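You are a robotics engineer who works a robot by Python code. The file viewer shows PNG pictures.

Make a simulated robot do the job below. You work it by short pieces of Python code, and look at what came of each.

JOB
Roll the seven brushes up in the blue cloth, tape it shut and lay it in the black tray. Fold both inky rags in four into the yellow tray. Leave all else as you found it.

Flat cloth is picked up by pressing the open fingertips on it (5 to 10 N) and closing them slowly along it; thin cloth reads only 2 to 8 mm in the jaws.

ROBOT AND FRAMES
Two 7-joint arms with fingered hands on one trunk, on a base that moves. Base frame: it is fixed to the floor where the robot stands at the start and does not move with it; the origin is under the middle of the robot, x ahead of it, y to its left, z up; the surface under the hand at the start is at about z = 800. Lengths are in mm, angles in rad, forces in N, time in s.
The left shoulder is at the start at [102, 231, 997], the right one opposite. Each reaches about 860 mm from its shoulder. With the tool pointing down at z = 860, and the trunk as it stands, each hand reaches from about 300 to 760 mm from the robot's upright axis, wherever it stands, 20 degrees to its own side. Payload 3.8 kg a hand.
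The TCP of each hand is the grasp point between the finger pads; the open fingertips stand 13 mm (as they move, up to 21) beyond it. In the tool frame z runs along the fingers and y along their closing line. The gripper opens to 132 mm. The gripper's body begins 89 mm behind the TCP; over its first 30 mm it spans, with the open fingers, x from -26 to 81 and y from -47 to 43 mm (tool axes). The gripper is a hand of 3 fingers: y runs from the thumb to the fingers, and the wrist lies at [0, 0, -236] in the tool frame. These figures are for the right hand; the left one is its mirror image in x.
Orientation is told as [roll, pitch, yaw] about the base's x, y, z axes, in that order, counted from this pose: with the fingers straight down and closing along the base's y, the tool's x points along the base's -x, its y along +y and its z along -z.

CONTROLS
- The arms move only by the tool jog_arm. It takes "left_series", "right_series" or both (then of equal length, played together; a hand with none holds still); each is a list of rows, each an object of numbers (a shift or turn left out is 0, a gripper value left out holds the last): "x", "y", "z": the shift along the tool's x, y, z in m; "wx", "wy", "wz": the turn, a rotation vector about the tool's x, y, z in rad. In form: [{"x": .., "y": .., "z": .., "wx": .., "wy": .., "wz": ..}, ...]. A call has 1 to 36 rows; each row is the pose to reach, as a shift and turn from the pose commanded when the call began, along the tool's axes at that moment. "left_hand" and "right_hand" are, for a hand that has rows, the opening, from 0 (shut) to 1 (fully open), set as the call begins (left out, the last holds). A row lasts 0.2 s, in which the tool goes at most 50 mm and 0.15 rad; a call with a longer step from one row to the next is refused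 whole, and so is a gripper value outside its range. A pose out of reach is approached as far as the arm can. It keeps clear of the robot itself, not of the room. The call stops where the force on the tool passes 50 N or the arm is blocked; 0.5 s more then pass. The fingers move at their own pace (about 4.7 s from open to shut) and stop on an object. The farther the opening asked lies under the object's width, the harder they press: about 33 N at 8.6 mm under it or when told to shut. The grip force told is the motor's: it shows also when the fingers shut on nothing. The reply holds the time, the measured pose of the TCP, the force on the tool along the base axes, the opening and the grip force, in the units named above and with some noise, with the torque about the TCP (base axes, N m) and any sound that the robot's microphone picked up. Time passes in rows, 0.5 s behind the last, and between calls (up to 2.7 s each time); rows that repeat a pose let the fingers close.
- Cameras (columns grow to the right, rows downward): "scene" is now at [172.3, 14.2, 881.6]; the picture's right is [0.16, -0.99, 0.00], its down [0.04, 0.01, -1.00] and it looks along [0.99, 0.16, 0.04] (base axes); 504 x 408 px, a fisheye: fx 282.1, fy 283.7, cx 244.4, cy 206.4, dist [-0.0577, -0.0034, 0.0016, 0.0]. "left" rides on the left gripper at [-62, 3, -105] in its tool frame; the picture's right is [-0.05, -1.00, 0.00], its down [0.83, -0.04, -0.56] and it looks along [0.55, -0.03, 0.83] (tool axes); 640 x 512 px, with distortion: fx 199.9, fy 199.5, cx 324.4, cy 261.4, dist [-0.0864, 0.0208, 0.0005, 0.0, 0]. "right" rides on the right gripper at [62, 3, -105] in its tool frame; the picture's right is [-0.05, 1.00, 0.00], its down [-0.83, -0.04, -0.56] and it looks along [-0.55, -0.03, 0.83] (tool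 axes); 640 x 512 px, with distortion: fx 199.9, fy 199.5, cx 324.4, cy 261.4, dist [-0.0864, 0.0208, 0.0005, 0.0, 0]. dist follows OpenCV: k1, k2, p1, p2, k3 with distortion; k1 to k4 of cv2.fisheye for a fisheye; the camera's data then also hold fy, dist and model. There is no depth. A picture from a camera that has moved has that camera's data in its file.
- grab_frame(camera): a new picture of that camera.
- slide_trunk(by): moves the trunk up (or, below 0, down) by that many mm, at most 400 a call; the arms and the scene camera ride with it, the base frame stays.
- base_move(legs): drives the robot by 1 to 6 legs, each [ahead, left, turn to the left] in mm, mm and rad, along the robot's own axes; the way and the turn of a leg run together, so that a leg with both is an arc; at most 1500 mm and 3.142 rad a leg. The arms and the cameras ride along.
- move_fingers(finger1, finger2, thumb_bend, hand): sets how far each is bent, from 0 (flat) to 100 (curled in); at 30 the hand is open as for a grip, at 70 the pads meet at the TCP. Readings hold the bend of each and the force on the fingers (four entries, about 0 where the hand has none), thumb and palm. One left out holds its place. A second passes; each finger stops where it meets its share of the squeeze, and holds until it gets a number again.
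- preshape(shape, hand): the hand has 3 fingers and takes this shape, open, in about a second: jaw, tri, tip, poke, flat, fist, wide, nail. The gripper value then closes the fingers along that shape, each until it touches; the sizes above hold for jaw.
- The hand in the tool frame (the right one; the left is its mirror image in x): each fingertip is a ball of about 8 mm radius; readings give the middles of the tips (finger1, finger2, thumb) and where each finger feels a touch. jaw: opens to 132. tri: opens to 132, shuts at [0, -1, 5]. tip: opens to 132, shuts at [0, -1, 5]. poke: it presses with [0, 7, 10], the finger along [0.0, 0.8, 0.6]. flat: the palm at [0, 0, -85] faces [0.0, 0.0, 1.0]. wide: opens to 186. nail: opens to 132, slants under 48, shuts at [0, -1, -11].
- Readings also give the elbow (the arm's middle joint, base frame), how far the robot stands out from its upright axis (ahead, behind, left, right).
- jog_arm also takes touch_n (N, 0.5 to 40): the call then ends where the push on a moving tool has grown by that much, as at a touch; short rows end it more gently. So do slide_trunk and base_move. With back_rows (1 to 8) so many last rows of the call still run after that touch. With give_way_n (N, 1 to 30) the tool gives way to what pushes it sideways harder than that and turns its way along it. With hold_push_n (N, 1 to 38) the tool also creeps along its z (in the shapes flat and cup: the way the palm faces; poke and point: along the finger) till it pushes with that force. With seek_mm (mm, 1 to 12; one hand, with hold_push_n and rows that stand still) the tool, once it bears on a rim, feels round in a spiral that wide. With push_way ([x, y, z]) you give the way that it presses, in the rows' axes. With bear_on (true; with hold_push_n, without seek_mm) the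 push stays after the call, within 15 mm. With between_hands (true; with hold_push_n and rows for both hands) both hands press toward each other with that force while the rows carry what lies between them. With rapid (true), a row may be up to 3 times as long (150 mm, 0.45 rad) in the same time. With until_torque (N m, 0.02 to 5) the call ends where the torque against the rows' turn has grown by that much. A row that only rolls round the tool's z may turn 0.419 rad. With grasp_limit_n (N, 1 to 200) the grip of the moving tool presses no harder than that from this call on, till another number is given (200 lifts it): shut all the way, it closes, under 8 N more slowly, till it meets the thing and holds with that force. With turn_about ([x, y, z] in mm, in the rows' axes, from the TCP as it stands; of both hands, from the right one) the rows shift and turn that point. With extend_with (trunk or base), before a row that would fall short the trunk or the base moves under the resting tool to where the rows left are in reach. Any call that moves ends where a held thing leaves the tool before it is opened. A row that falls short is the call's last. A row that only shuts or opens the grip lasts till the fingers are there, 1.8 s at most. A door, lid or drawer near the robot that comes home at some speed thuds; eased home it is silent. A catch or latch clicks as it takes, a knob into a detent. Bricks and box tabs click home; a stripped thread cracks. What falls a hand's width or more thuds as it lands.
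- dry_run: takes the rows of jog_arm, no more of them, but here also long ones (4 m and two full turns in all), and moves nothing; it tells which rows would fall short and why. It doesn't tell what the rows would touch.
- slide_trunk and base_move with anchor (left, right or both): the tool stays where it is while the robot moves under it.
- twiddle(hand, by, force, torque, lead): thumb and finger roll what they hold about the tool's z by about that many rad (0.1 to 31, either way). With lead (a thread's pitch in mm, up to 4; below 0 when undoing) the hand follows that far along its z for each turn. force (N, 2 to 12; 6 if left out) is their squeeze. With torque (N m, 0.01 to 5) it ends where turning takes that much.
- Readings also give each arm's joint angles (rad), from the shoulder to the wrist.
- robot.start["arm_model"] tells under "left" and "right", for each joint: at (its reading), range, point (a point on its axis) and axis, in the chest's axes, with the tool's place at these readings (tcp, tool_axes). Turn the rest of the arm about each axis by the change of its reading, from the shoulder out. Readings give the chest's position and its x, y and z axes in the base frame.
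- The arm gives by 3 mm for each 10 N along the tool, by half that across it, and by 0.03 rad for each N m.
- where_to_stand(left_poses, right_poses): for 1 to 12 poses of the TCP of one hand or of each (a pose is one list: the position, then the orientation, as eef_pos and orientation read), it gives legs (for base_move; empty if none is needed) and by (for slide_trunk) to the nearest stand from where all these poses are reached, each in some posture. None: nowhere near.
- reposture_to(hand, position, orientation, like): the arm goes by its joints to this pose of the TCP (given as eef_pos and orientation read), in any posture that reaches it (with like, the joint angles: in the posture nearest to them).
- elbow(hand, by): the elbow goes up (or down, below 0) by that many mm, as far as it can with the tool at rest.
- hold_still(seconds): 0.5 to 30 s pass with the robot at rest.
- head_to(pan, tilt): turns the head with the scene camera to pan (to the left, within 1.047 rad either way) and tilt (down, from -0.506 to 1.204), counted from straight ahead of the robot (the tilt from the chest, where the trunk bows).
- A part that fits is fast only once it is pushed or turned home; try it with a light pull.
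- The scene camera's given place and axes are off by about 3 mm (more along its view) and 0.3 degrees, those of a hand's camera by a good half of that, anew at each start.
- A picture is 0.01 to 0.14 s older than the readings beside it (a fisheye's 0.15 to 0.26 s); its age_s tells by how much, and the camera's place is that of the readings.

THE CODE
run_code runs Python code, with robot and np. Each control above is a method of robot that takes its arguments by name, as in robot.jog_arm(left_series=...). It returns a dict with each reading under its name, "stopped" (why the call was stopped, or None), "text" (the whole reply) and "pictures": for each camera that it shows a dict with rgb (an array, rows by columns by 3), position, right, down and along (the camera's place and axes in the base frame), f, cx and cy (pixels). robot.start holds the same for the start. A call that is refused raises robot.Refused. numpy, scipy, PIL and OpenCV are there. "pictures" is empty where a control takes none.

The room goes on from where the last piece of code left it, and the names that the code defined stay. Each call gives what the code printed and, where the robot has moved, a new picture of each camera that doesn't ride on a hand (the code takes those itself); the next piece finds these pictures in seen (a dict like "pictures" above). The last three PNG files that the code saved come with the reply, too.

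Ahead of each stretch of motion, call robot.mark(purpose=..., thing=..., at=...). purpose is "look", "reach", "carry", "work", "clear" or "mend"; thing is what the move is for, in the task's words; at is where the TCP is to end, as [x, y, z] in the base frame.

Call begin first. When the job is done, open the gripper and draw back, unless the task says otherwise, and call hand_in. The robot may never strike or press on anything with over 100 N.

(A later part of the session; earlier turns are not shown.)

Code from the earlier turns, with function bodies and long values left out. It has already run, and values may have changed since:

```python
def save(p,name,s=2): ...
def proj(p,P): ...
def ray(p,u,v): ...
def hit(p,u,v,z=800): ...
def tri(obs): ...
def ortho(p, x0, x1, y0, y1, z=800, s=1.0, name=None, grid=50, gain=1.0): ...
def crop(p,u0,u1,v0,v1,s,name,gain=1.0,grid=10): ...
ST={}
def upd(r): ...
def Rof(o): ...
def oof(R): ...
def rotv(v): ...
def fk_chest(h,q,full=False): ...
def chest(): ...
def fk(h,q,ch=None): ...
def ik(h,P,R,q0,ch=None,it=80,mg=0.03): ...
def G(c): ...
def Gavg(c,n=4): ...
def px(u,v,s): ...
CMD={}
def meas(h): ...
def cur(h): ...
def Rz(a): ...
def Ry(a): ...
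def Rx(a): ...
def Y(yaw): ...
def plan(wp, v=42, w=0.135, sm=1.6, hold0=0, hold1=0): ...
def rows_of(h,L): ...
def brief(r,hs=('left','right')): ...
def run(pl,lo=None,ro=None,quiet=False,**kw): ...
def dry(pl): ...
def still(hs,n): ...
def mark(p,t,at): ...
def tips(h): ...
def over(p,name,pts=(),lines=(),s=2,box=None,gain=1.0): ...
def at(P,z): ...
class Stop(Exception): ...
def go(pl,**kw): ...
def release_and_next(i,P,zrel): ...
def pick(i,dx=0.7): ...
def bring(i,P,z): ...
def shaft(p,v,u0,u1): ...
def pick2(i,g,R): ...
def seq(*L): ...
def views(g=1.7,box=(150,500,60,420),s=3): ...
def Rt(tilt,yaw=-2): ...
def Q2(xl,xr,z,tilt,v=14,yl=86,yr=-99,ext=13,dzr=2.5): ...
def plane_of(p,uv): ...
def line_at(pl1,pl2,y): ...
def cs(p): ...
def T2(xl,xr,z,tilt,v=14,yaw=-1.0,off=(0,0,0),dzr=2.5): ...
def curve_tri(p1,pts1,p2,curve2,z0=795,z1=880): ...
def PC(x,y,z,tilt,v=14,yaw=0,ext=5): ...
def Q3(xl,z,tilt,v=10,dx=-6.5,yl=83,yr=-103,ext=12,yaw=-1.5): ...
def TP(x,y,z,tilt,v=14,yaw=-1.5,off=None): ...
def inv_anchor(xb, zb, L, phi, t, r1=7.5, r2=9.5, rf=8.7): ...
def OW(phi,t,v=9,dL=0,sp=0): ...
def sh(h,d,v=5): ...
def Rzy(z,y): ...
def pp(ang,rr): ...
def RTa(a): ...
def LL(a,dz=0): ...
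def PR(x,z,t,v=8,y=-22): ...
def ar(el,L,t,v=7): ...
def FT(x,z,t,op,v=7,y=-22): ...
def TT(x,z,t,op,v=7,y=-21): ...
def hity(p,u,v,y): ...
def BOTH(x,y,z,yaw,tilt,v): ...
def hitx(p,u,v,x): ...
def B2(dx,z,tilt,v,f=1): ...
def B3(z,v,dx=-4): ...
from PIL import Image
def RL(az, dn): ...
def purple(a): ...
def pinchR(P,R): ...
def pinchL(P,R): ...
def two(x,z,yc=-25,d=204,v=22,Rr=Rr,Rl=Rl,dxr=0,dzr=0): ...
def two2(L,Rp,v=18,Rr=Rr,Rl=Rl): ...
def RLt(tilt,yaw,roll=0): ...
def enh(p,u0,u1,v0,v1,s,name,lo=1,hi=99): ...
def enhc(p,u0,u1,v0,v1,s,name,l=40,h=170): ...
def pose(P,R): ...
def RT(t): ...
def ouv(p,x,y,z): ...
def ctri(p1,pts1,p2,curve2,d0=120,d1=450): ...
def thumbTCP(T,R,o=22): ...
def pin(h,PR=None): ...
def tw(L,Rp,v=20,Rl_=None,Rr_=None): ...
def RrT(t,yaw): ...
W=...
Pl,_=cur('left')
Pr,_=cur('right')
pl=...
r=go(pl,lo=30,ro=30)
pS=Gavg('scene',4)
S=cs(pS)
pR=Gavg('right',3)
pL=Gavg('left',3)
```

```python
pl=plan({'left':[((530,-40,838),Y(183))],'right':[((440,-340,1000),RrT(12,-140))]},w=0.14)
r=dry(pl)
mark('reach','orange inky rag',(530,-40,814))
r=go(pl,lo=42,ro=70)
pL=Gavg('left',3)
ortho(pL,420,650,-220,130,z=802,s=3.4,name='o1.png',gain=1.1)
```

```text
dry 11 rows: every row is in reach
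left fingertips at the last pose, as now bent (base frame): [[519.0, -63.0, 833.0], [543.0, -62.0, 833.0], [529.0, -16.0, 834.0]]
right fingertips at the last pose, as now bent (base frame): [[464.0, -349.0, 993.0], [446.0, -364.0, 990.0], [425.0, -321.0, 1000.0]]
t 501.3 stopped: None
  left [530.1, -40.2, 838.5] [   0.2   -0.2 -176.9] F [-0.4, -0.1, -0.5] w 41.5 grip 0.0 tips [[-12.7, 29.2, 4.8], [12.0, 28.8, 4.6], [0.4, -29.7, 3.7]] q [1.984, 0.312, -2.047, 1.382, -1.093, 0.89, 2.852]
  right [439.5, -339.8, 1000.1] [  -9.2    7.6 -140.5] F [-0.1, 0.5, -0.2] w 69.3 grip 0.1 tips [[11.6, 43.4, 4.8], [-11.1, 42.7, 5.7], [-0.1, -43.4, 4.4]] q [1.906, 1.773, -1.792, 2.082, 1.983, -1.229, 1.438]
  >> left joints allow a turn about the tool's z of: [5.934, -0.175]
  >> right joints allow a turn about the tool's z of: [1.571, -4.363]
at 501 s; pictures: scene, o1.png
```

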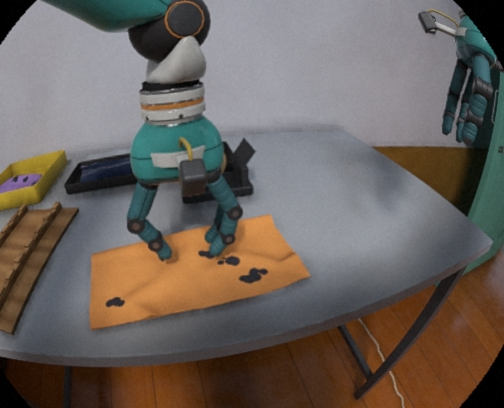

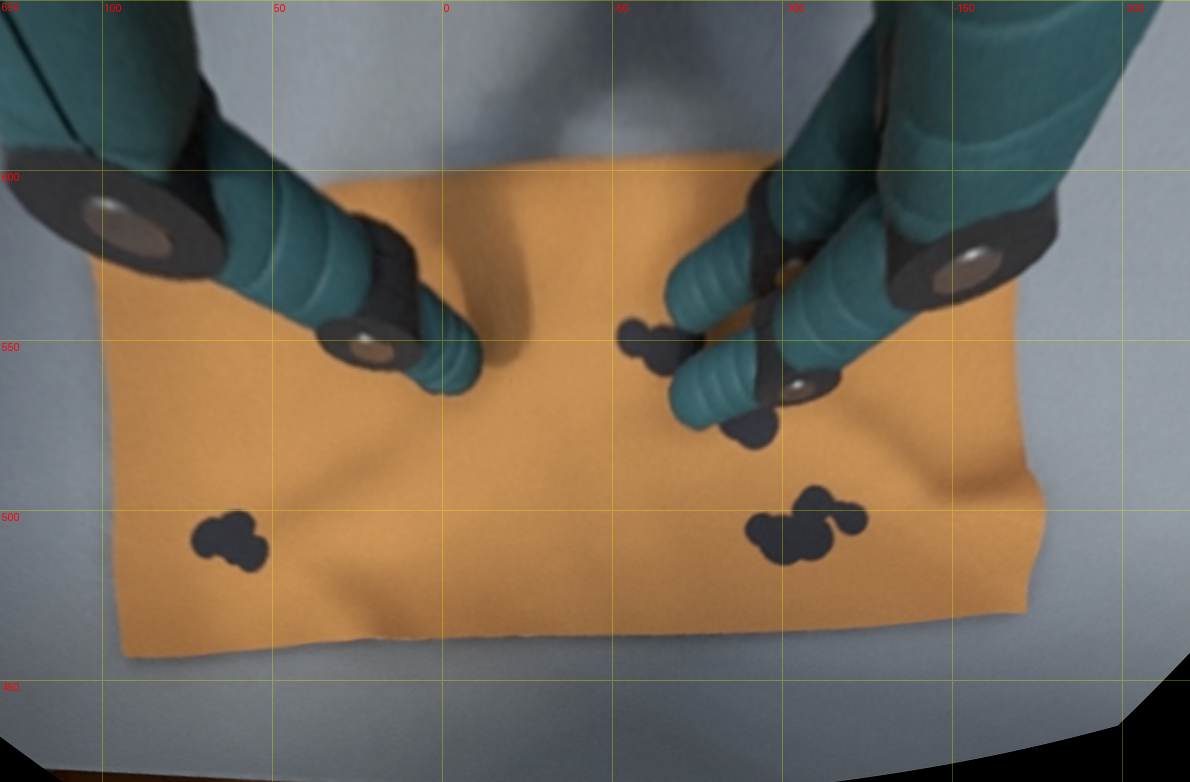

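```python
r=go(plan({'left':[((531,-41,826),Y(183),12),((531,-41,817),Y(183),6)]}),quiet=True)
r=run(still(['left'],3),hold_push_n=7,quiet=True)
r=run(still(['left'],7),lo=0,hold_push_n=7,grasp_limit_n=15)
pL=Gavg('left',3)
ortho(pL,420,650,-220,130,z=802,s=3.4,name='o1.png',gain=1.1)
```

```text
t 507.3 stopped: None
  left [531.4, -41.5, 813.6] [   0.2    0.1 -176.9] F [-0.4, 0.0, 7.6] w 0.0 grip 14.9 tips [[-12.1, 5.3, 5.2], [12.0, 5.1, 5.1], [0.1, -10.9, 4.1]] q [1.939, 0.276, -2.07, 1.34, -1.115, 0.86, 2.854]
  >> left_mean force: [-0.72, 0.13, 6.51]
  >> right_mean force: [-0.04, 0.5, -0.18]
  >> left joints allow a turn about the tool's z of: [5.934, -0.175]
at 507 s; pictures: scene, o1.png
```

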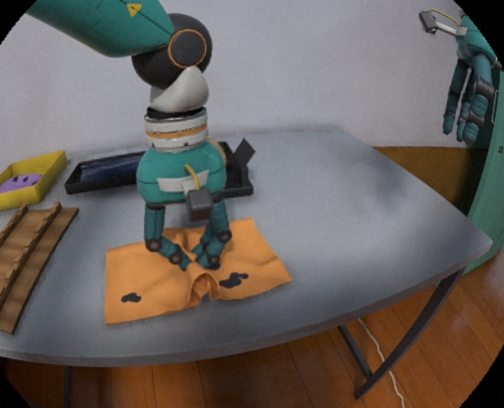

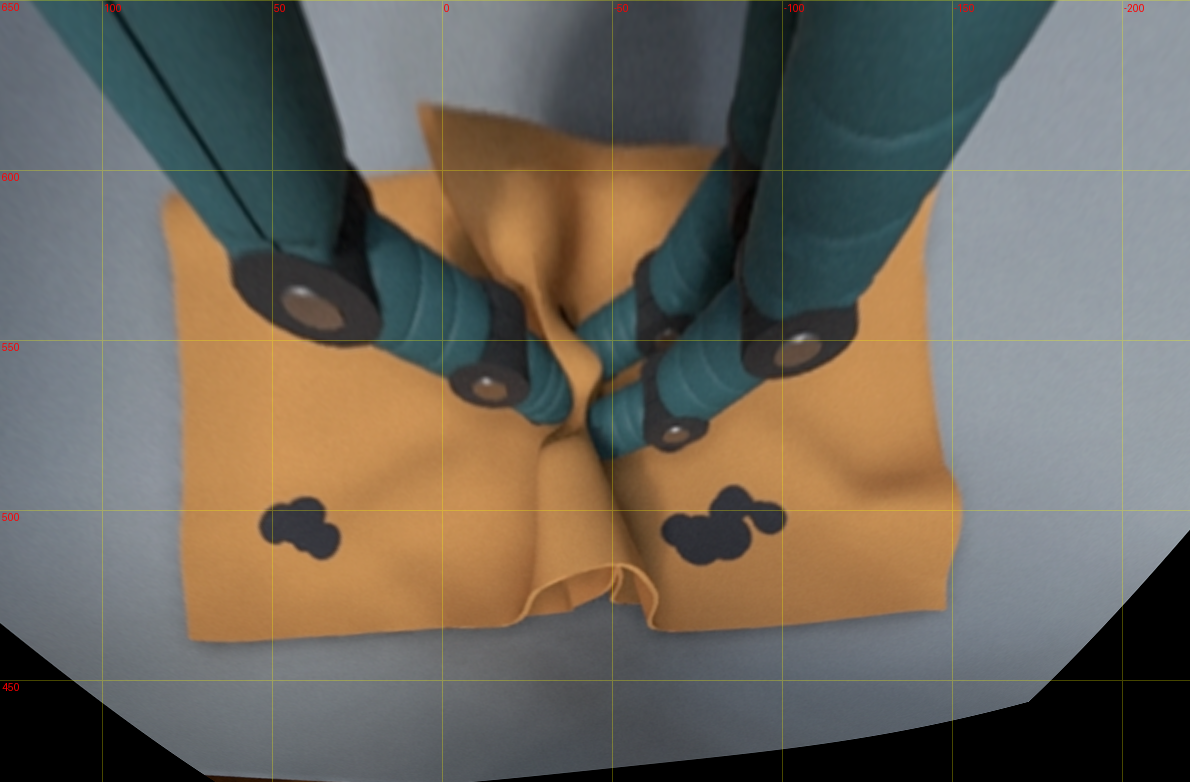

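```python
mark('work','orange inky rag',(540,0,1000))
r=go(plan({'left':[((531.4,-41.5,835),Y(183),10),((532,-40,945),Y(183),24),((540,0,1002),Y(180),24)]},sm=2.5))
pS=Gavg('scene',2); S=cs(pS); pL=Gavg('left',2)
crop(pS,60,260,40,280,4,'c2.png')
crop(pL,230,420,120,330,5,'c1.png',gain=1.1)
```

```text
t 510.4 stopped: None
  left [540.1, 0.5, 999.1] [  -0.1    0.  -179.8] F [-0.5, -0.4, -0.3] w 0.0 grip 14.9 tips [[-12.1, 5.3, 5.2], [12.0, 5.1, 5.1], [0.1, -10.9, 4.1]] q [2.21, 0.581, -1.93, 1.52, -0.965, 1.133, 2.702]
  >> left joints allow a turn about the tool's z of: [5.76, -0.873]
at 511 s; pictures: scene, c2.png, c1.png
```

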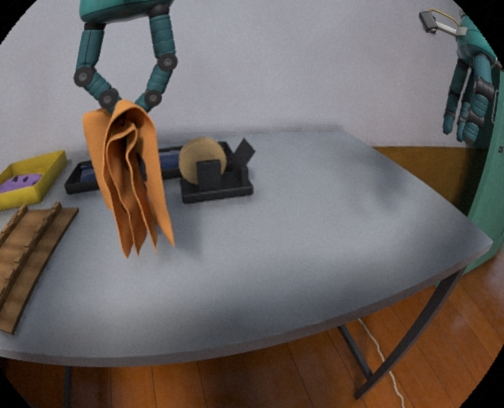

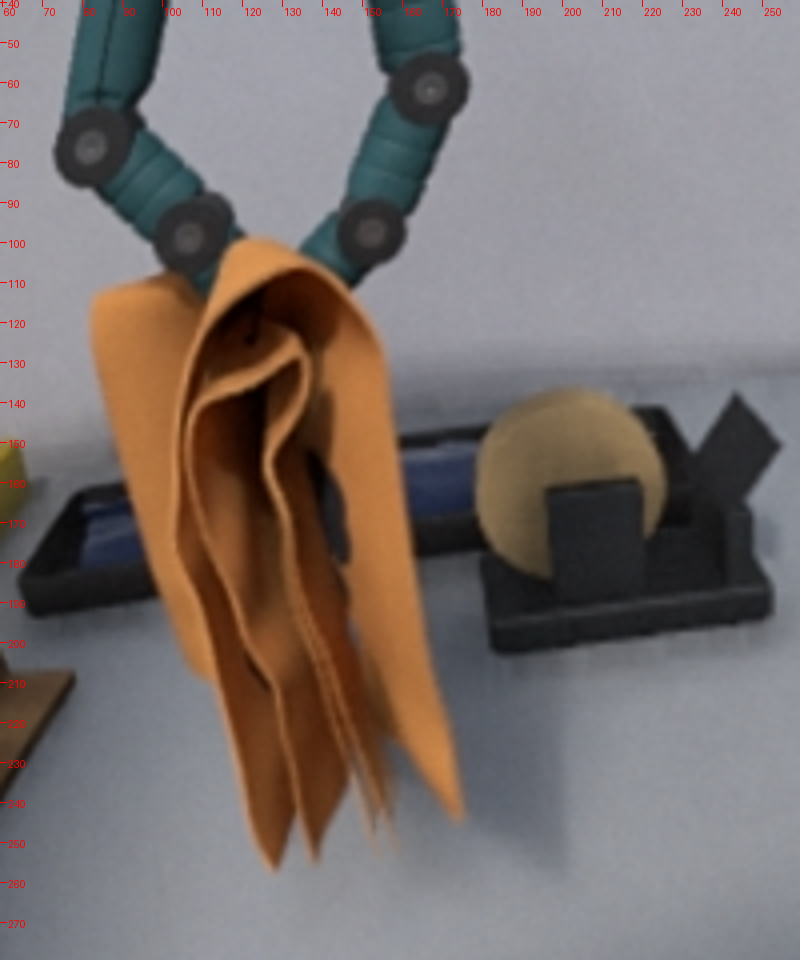

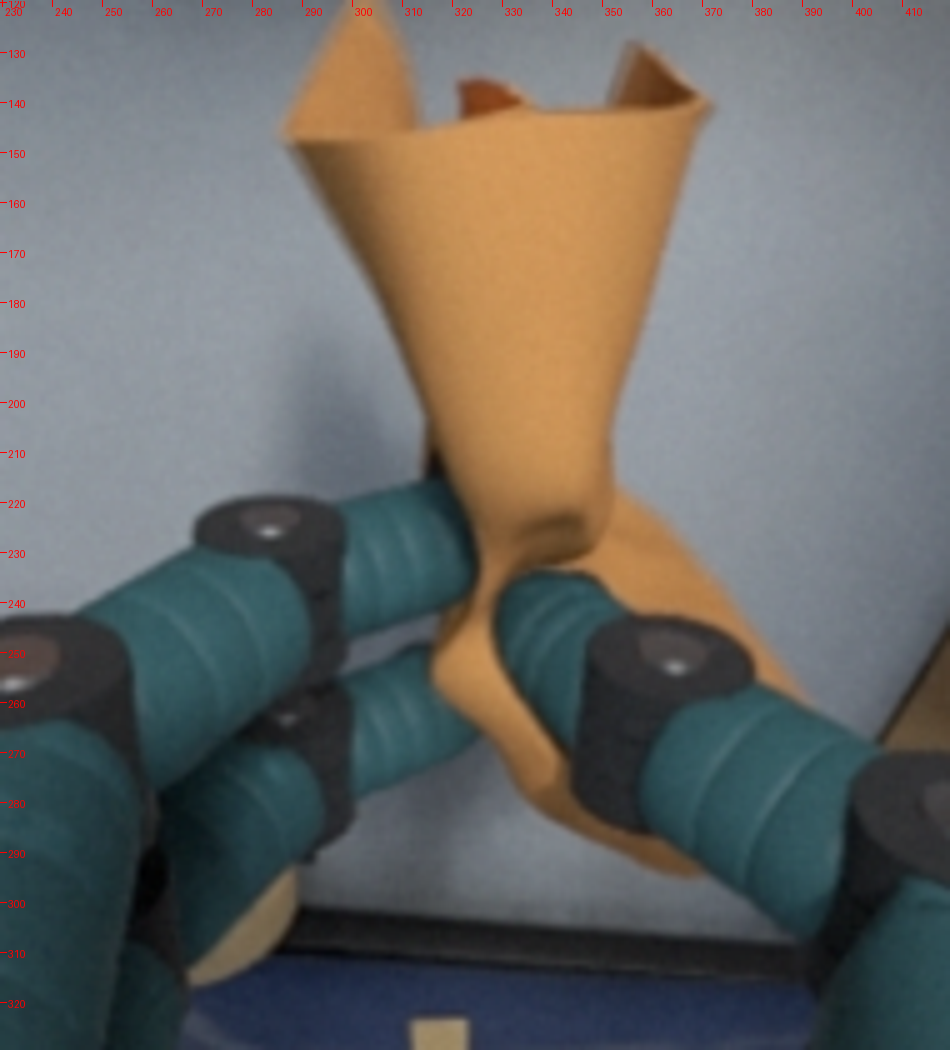

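```python
mark('carry','orange inky rag',(726,54,999))
r=upd(robot.base_move(legs=[[186,54,0]])); CMD.clear(); brief(r)
r=upd(robot.head_to(pan=0.5,tilt=0.5))
print(ST['chest position'],ST['chest axes'])
pS=Gavg('scene',2); S=cs(pS); pL=Gavg('left',2)
crop(pS,140,480,100,330,3,'c2.png',grid=20)
crop(pL,425,590,230,350,7,'c1.png',gain=1.1)
```

```text
t 513.4 stopped: None
  left [726.0, 52.8, 998.9] [ -0.1   0.  179.8] F [-0.4, -0.3, -0.5] w 0.0 grip 14.7 tips [[-12.1, 5.3, 5.2], [12.0, 5.1, 5.1], [0.1, -10.9, 4.1]] q [2.21, 0.579, -1.929, 1.52, -0.967, 1.133, 2.697]
  right [626.3, -286.7, 1000.2] [  -9.2    7.6 -140.5] F [0.0, 0.4, -0.2] w 69.5 grip 0.1 tips [[11.6, 43.4, 4.8], [-11.1, 42.7, 5.7], [-0.1, -43.4, 4.4]] q [1.906, 1.772, -1.792, 2.08, 1.983, -1.229, 1.44]
[255.7, 53.5, 1176.5] [[0.9862, -0.0038, -0.1654], [0.0038, 1.0, 0.0], [0.1654, -0.0006, 0.9862]]
at 515 s; pictures: scene, c2.png, c1.png
```

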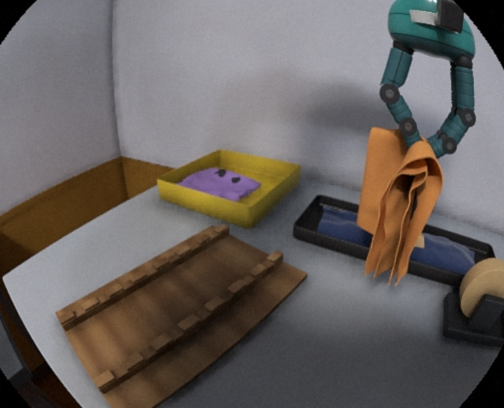

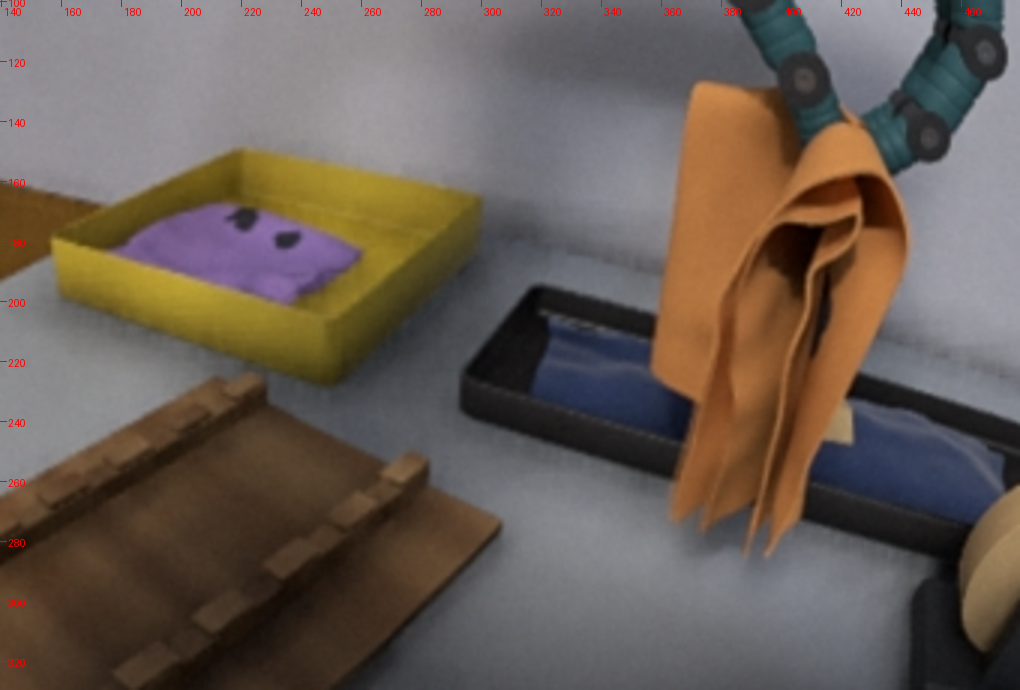

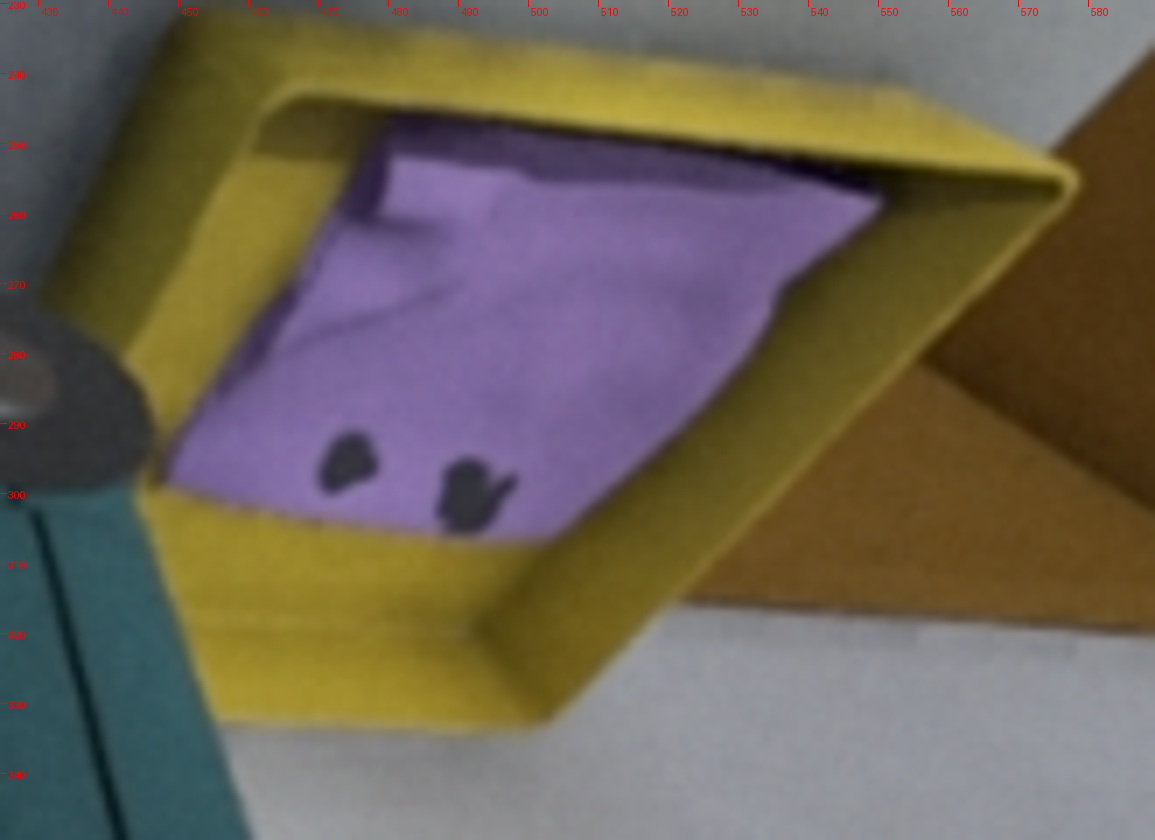

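```python
print(tri([(S,249,205),(pL,467,243)]))
mark('carry','orange inky rag',(896,420,850))
pl=plan({'left':[((848,130,995),RT(-4),34),((882,205,962),RT(-6),26),((886,280,910),RT(-5),20)]},sm=2.5)
r=dry(pl)
r=go(pl)
pS=Gavg('scene',2); S=cs(pS); pL=Gavg('left',2)
crop(pS,170,350,80,240,6,'c2.png',gain=1.0)
crop(pL,130,480,80,360,3,'c1.png',gain=1.1)
```

```text
(array([792.40644849, 271.53921512, 846.65956665]), array([1., 1.]))
dry 15 rows: every row is in reach
left fingertips at the last pose, as now bent (base frame): [[874.0, 276.0, 904.0], [898.0, 274.0, 907.0], [887.0, 290.0, 907.0]]
t 518.9 stopped: None
  left [886.2, 279.8, 910.1] [ -0.5   5.1 176.4] F [-0.4, -0.2, -0.2] w 0.0 grip 15.0 tips [[-12.1, 5.3, 5.2], [12.0, 5.1, 5.1], [0.1, -10.9, 4.1]] q [1.836, 0.777, -1.965, 1.04, -1.084, 1.1, 2.007]
  >> left joints allow a turn about the tool's z of: [5.061, -1.047]
at 519 s; pictures: scene, c2.png, c1.png
```

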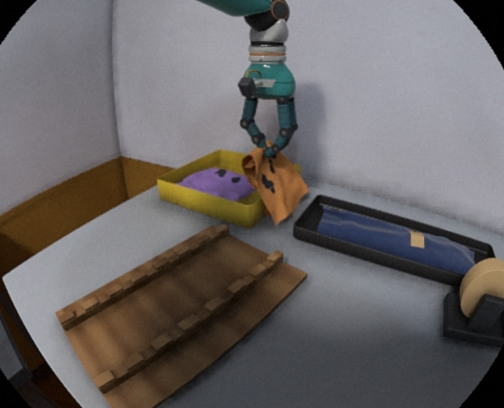

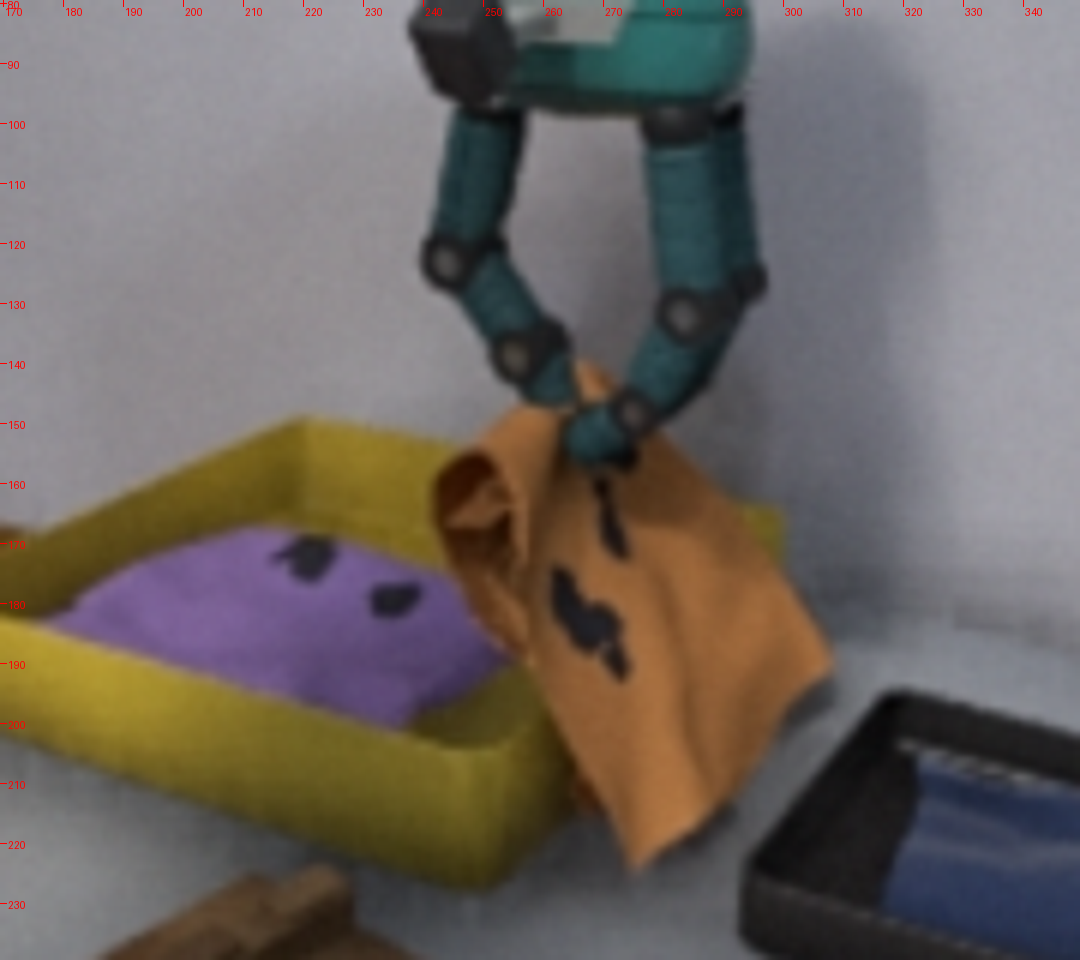

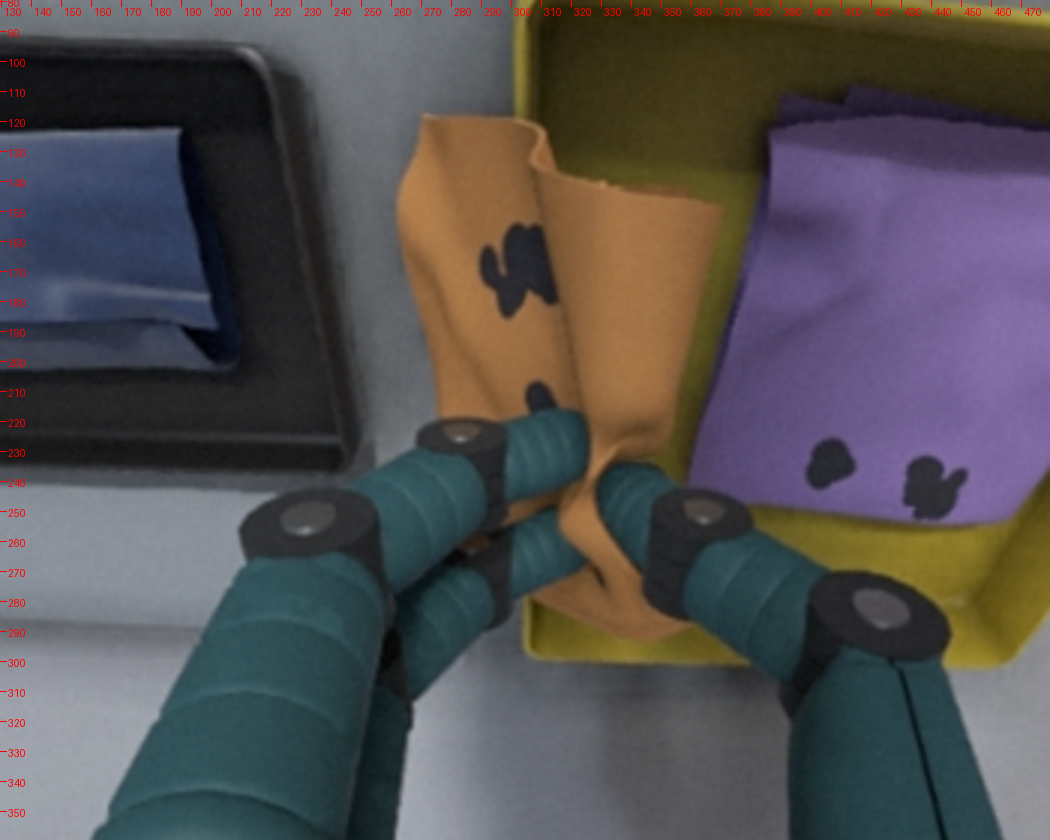

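```python
r=go(plan({'left':[((889,322,888),RT(-4),18),((892,385,872),RT(-4),18),((894,420,856),RT(-4),14)]},sm=2))
pS=Gavg('scene',2); S=cs(pS); pL=Gavg('left',2)
crop(pS,140,320,100,240,6,'c2.png',gain=1.0)
ortho(pL,780,1030,240,500,z=818,s=4,name='o1.png',gain=1.2)
```

```text
t 521.5 stopped: None
  left [893.8, 419.8, 856.4] [ -0.1   4.1 176.4] F [-0.7, -0.6, -0.2] w 0.0 grip 15.1 tips [[-12.1, 5.3, 5.2], [12.0, 5.1, 5.1], [0.1, -10.9, 4.1]] q [1.618, 0.85, -1.902, 0.737, -1.033, 1.121, 1.618]
  >> left joints allow a turn about the tool's z of: [4.538, -1.396]
at 522 s; pictures: scene, c2.png, o1.png
```

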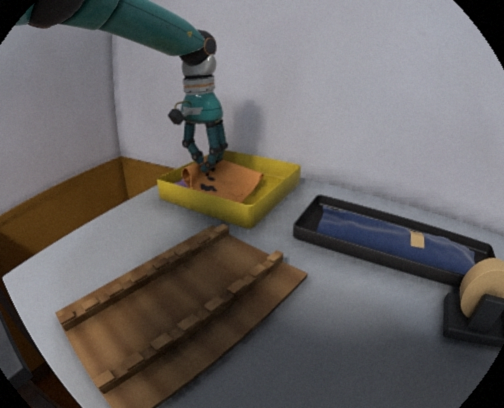

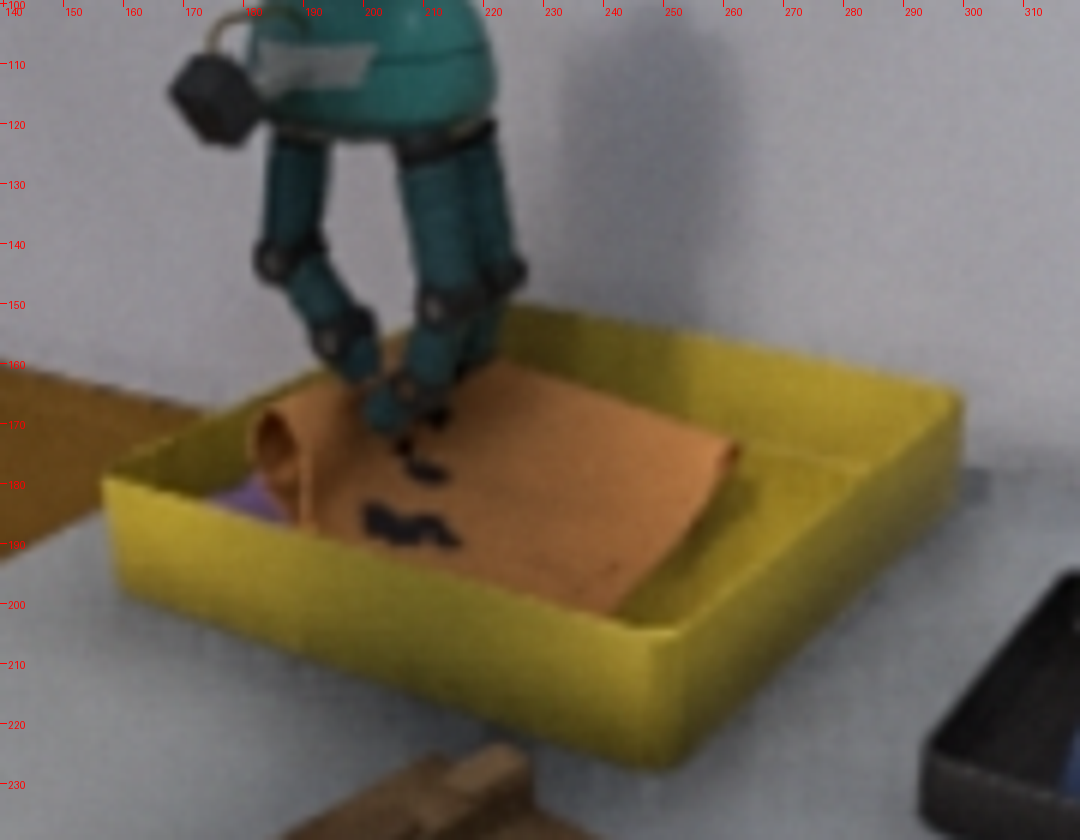

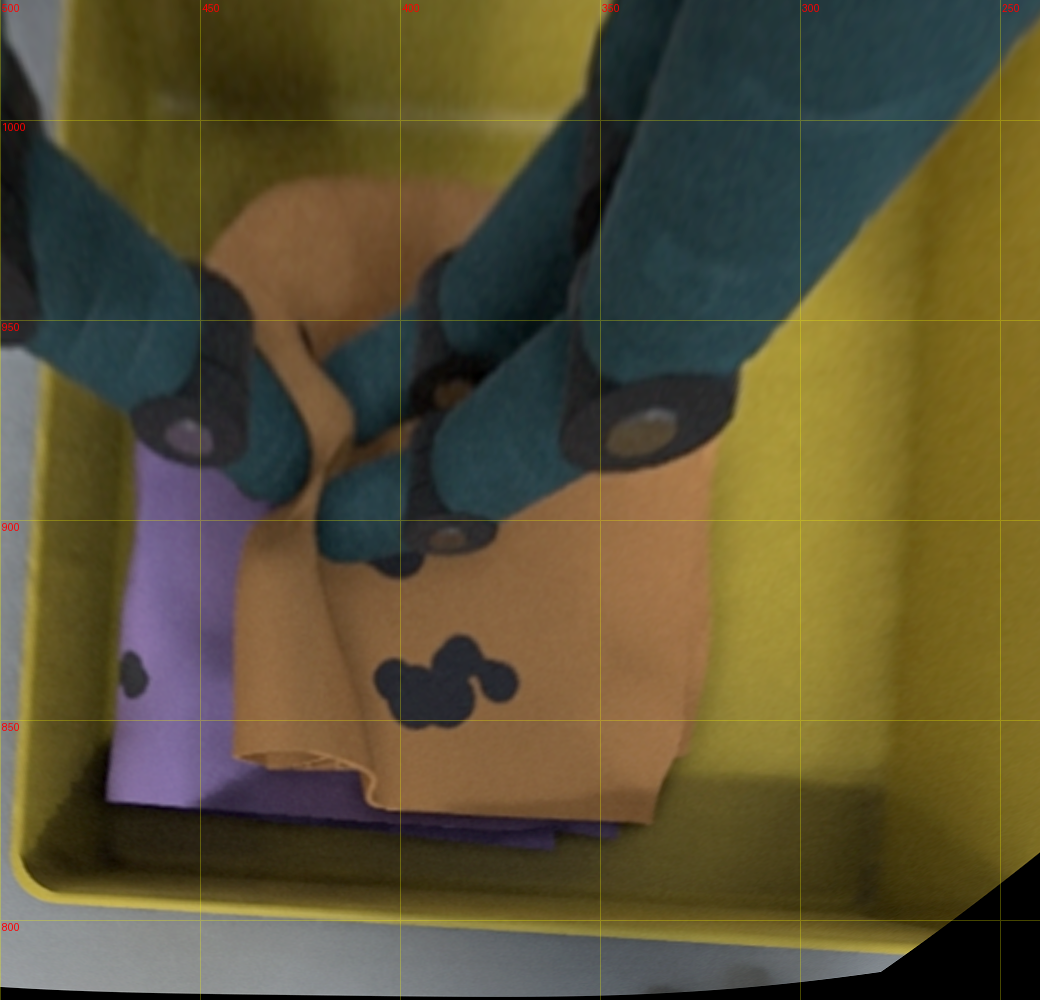

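```python
r=go(plan({'left':[((894,423,844),RT(-4),6)]}),quiet=True)
mark('clear','orange inky rag',(858,385,940))
Pl,_=cur('left')
r=go(plan({'left':[(Pl+[0,0,3],None,0.9),(Pl+[0,0,32],None,10),((858,388,940),RT(-6),26)]}),lo=26)
pS=Gavg('scene',3); S=cs(pS); pL=Gavg('left',3)
crop(pS,140,320,100,240,6,'c2.png',gain=1.0)
ortho(pL,780,1030,240,500,z=822,s=4,name='o1.png',gain=1.2)
```

```text
t 526.1 stopped: None
  left [858.7, 388.0, 940.9] [ -0.5   5.9 176.4] F [-0.3, -0.4, -0.7] w 25.8 grip 0.0 tips [[-12.0, 20.5, 6.0], [12.9, 20.7, 5.5], [0.2, -22.8, 3.9]] q [1.866, 1.056, -1.993, 1.204, -1.108, 1.094, 1.885]
  >> left joints allow a turn about the tool's z of: [4.887, -1.222]
at 526 s; pictures: scene, c2.png, o1.png
```

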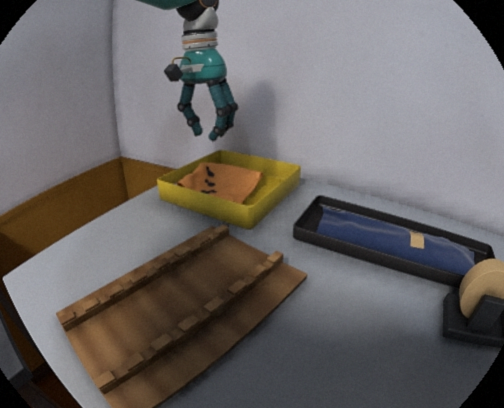

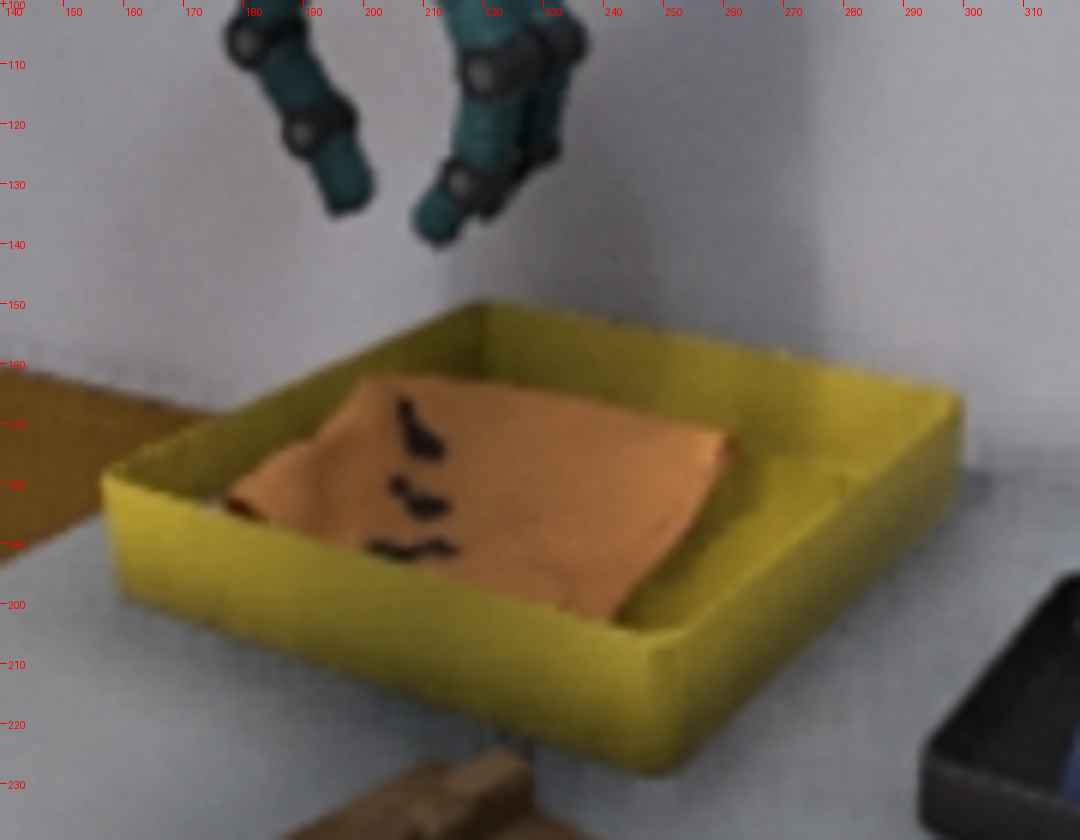

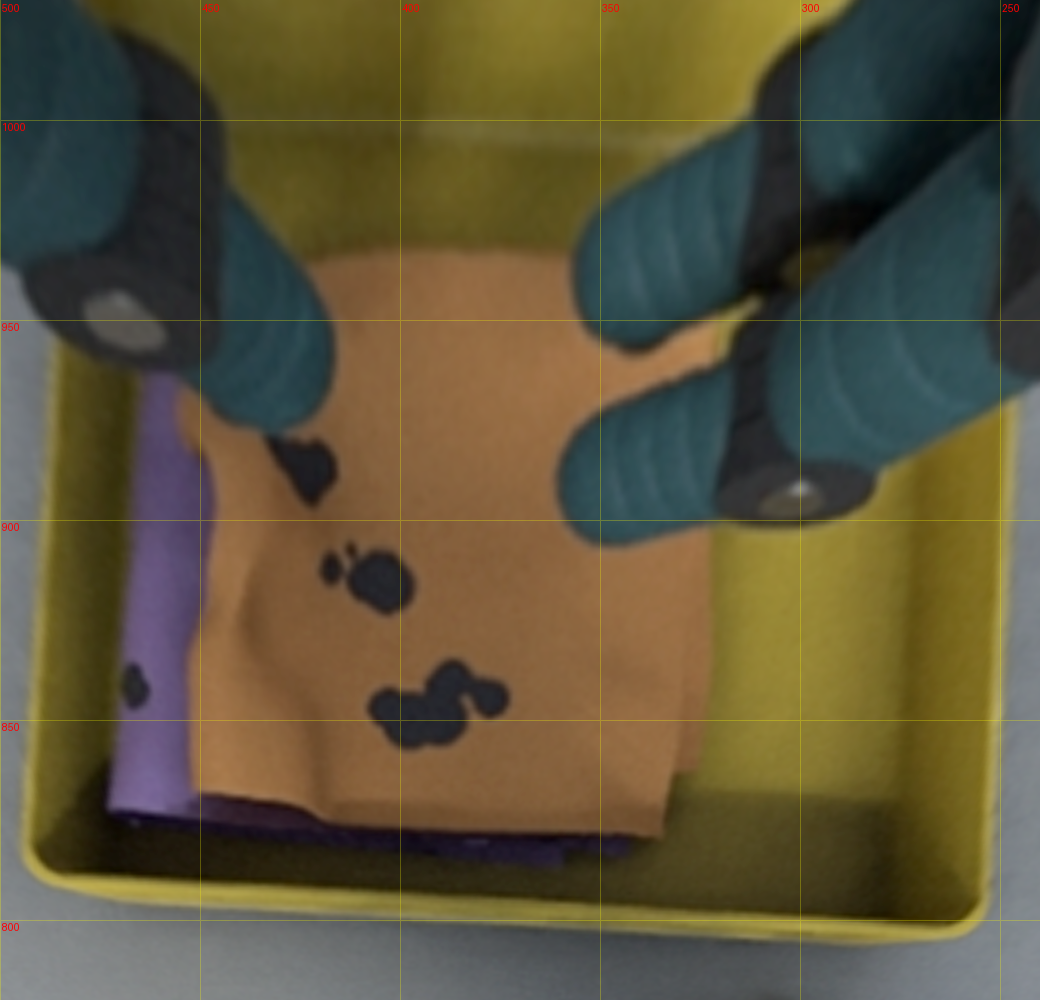

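```python
for nm,s,o in [('blot1',(210.5,173.5),(912,422)),('blot2',(210.5,183.5),(884,404.5)),('blot3',(208,190.5),(852,394)),('near fold end',(177,182),(832,452))]:
    print(nm,tri([(S,*s),(pL,*ouv(pL,o[0],o[1],822))]))
far=[ouv(pL,x,y,822) for x,y in [(965,420),(968,400),(967.5,380),(966,358),(962,335),(955,315)]]
print(ctri(S,[(215,162),(230,164),(245,168),(258,171)],pL,far,400,800))
crop(pL,200,460,120,330,4,'c1.png',gain=1.2)
```

```text
blot1 (array([906.81893765, 421.32743591, 829.91395624]), array([0.8, 0.8]))
blot2 (array([884.25578755, 405.71471547, 819.07548353]), array([1.4, 1.4]))
blot3 (array([853.80909458, 393.45974149, 818.06211932]), array([0.9, 0.9]))
near fold end (array([828.88883685, 448.50640662, 835.35869551]), array([0.5, 0.5]))
[[930.9 426.  847.   12.3]
 [953.3 401.5 839.1   0.1]
 [954.9 364.8 835.7   0.1]
 [944.2 328.6 839.3   0.1]]
at 526 s; pictures: c1.png
```

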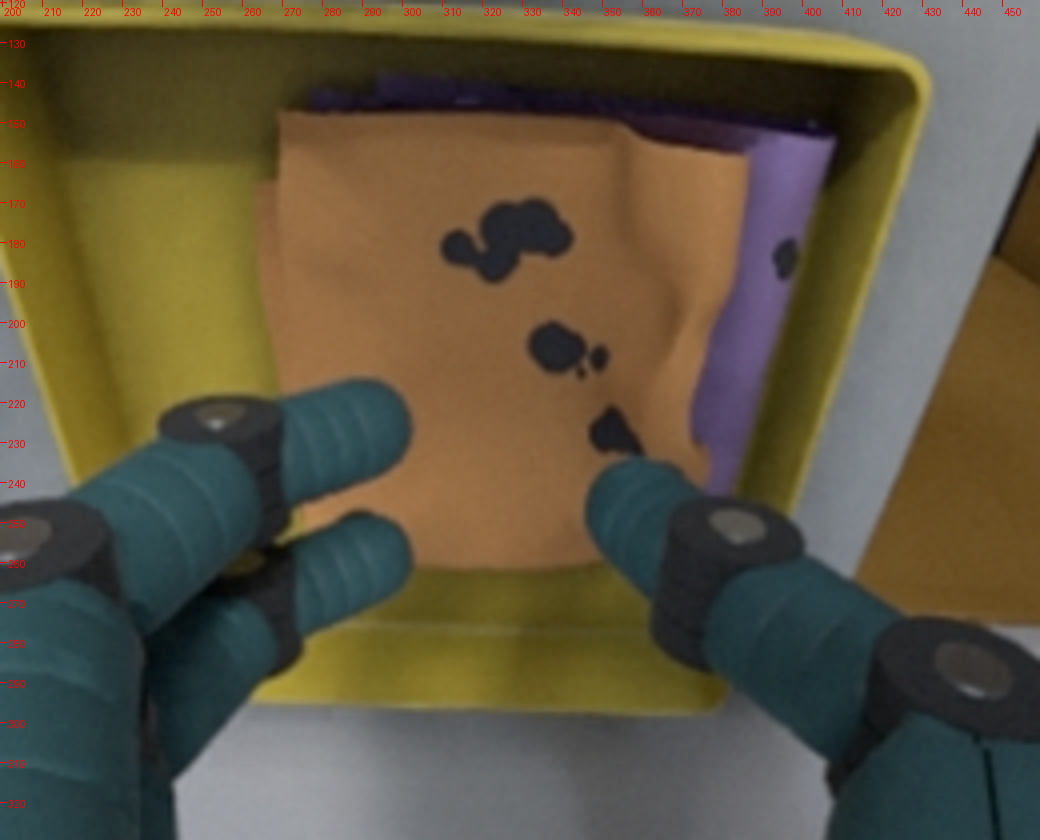

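```python
R=RT(-18)
pl=plan({'left':[((915,386,900),RT(-14),26),((936,385,864),R,20)]})
r=dry(pl)
pl2={'left':[(np.array([936,385,z],float),R) for z in np.linspace(858,816,8)]}
r=dry(pl2)
```

```text
dry 7 rows: every row is in reach
left fingertips at the last pose, as now bent (base frame): [[925.0, 365.0, 855.0], [948.0, 363.0, 863.0], [939.0, 408.0, 861.0]]
dry 8 rows: every row is in reach
left fingertips at the last pose, as now bent (base frame): [[926.0, 365.0, 807.0], [948.0, 363.0, 815.0], [939.0, 408.0, 813.0]]
at 526 s; pictures: scene
```

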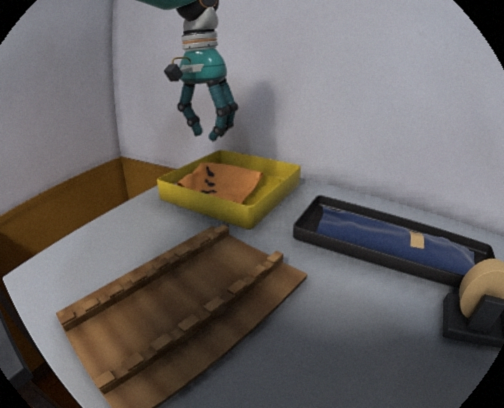

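```python
R=Rx(-4)@RT(-16)
pl=plan({'left':[((915,386,905),Rx(-2)@RT(-13),16),((935,385,866),R,12)]})
r=dry(pl)
mark('work','orange inky rag',(935,385,826))
r=go(pl,lo=70)
print(tips('left'))
r=run(plan({'left':[((935,385,817),R,5)]}),touch_n=6)
pS=G('scene'); crop(pS,140,320,100,240,6,'c2.png')
print(tips('left'))
```

```text
dry 10 rows: every row is in reach
left fingertips at the last pose, as now bent (base frame): [[924.0, 364.0, 859.0], [947.0, 363.0, 866.0], [938.0, 407.0, 862.0]]
t 528.5 stopped: None
  left [935.0, 384.3, 866.3] [  3.1  16.  177.4] F [-0.6, -0.1, 0.1] w 69.5 grip 0.1 tips [[-11.4, 41.1, 5.7], [12.0, 42.9, 4.7], [-0.1, -43.9, 4.3]] q [1.63, 0.867, -1.883, 0.841, -1.063, 0.89, 1.709]
  >> left joints allow a turn about the tool's z of: [4.712, -1.396]
[[923.12974084 343.45081891 859.81144458]
 [945.21312294 340.69806465 867.33119052]
 [938.73081812 427.77906513 859.86867889]]
t 531.5 stopped: stopped in row 12 (left hand): the force on the tool changed by as much as was asked; the commanded pose now lies on the row's line, as far along as the tool got
  left [935.9, 384.3, 825.2] [  3.3  16.3 177.5] F [-0.8, 0.2, 2.0] w 69.6 grip 0.2 tips [[-11.5, 42.8, 5.7], [12.0, 42.9, 4.7], [-0.1, -43.9, 4.3]] q [1.546, 0.808, -1.861, 0.752, -1.052, 0.845, 1.663]
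  >> left joints allow a turn about the tool's z of: [4.712, -1.396]
  >> stopped in row 12 (left hand): the force on the tool changed by as much as was asked; the commanded pose now lies on the row's line, as far along as the tool got
[[923.90532093 341.72705529 818.85554946]
 [946.15959503 340.71340823 826.40404626]
 [939.60526963 427.76355585 818.65016875]]
at 532 s; pictures: scene, c2.png
```

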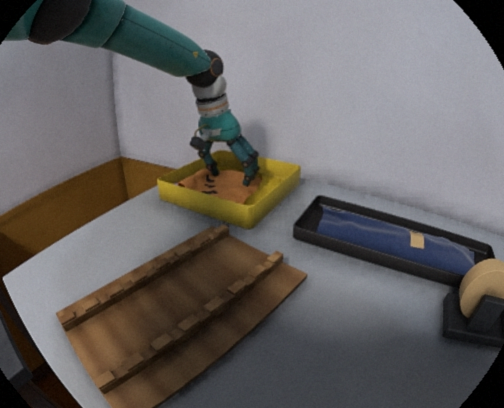

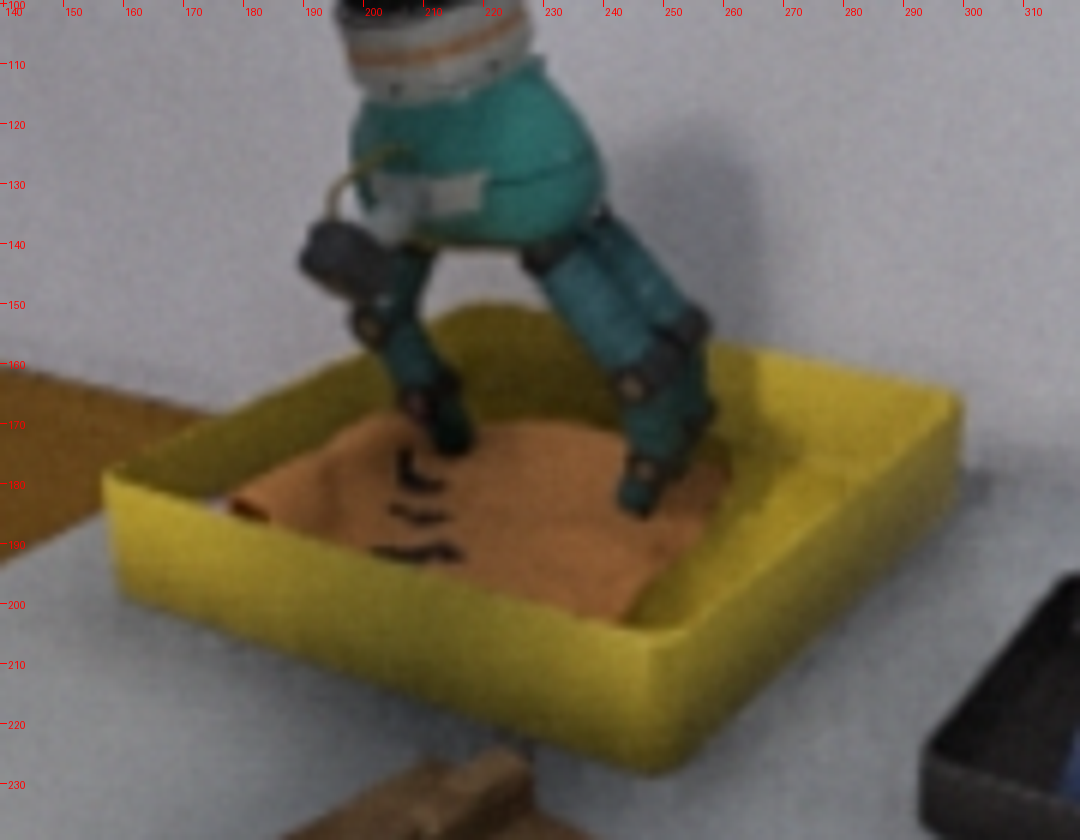

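```python
mark('clear','orange inky rag',(740,300,1020))
r=go(plan({'left':[((934,385,860),R,14),((870,375,950),RT(-10),30),((740,300,1020),Ry(-10)@Y(165),34)]}))
pS=Gavg('scene',4); S=cs(pS); pL=Gavg('left',4); pR=Gavg('right',3)
crop(pS,140,320,120,240,6,'c2.png')
ortho(pL,780,1030,240,500,z=820,s=4,name='o1.png',gain=1.2)
Image.fromarray(pL['rgb']).resize((1280,1024)).save('l.png')
```

```text
t 534.6 stopped: None
  left [739.5, 299.6, 1018.7] [ -2.5   9.7 164.9] F [-0.4, -0.2, -0.2] w 70.5 grip 0.1 tips [[-11.5, 42.8, 5.7], [12.0, 42.9, 4.7], [-0.1, -43.9, 4.3]] q [2.185, 1.285, -2.018, 1.92, -1.311, 1.096, 2.239]
  >> left joints allow a turn about the tool's z of: [5.236, -0.873]
at 535 s; pictures: scene, c2.png, o1.png, l.png
```

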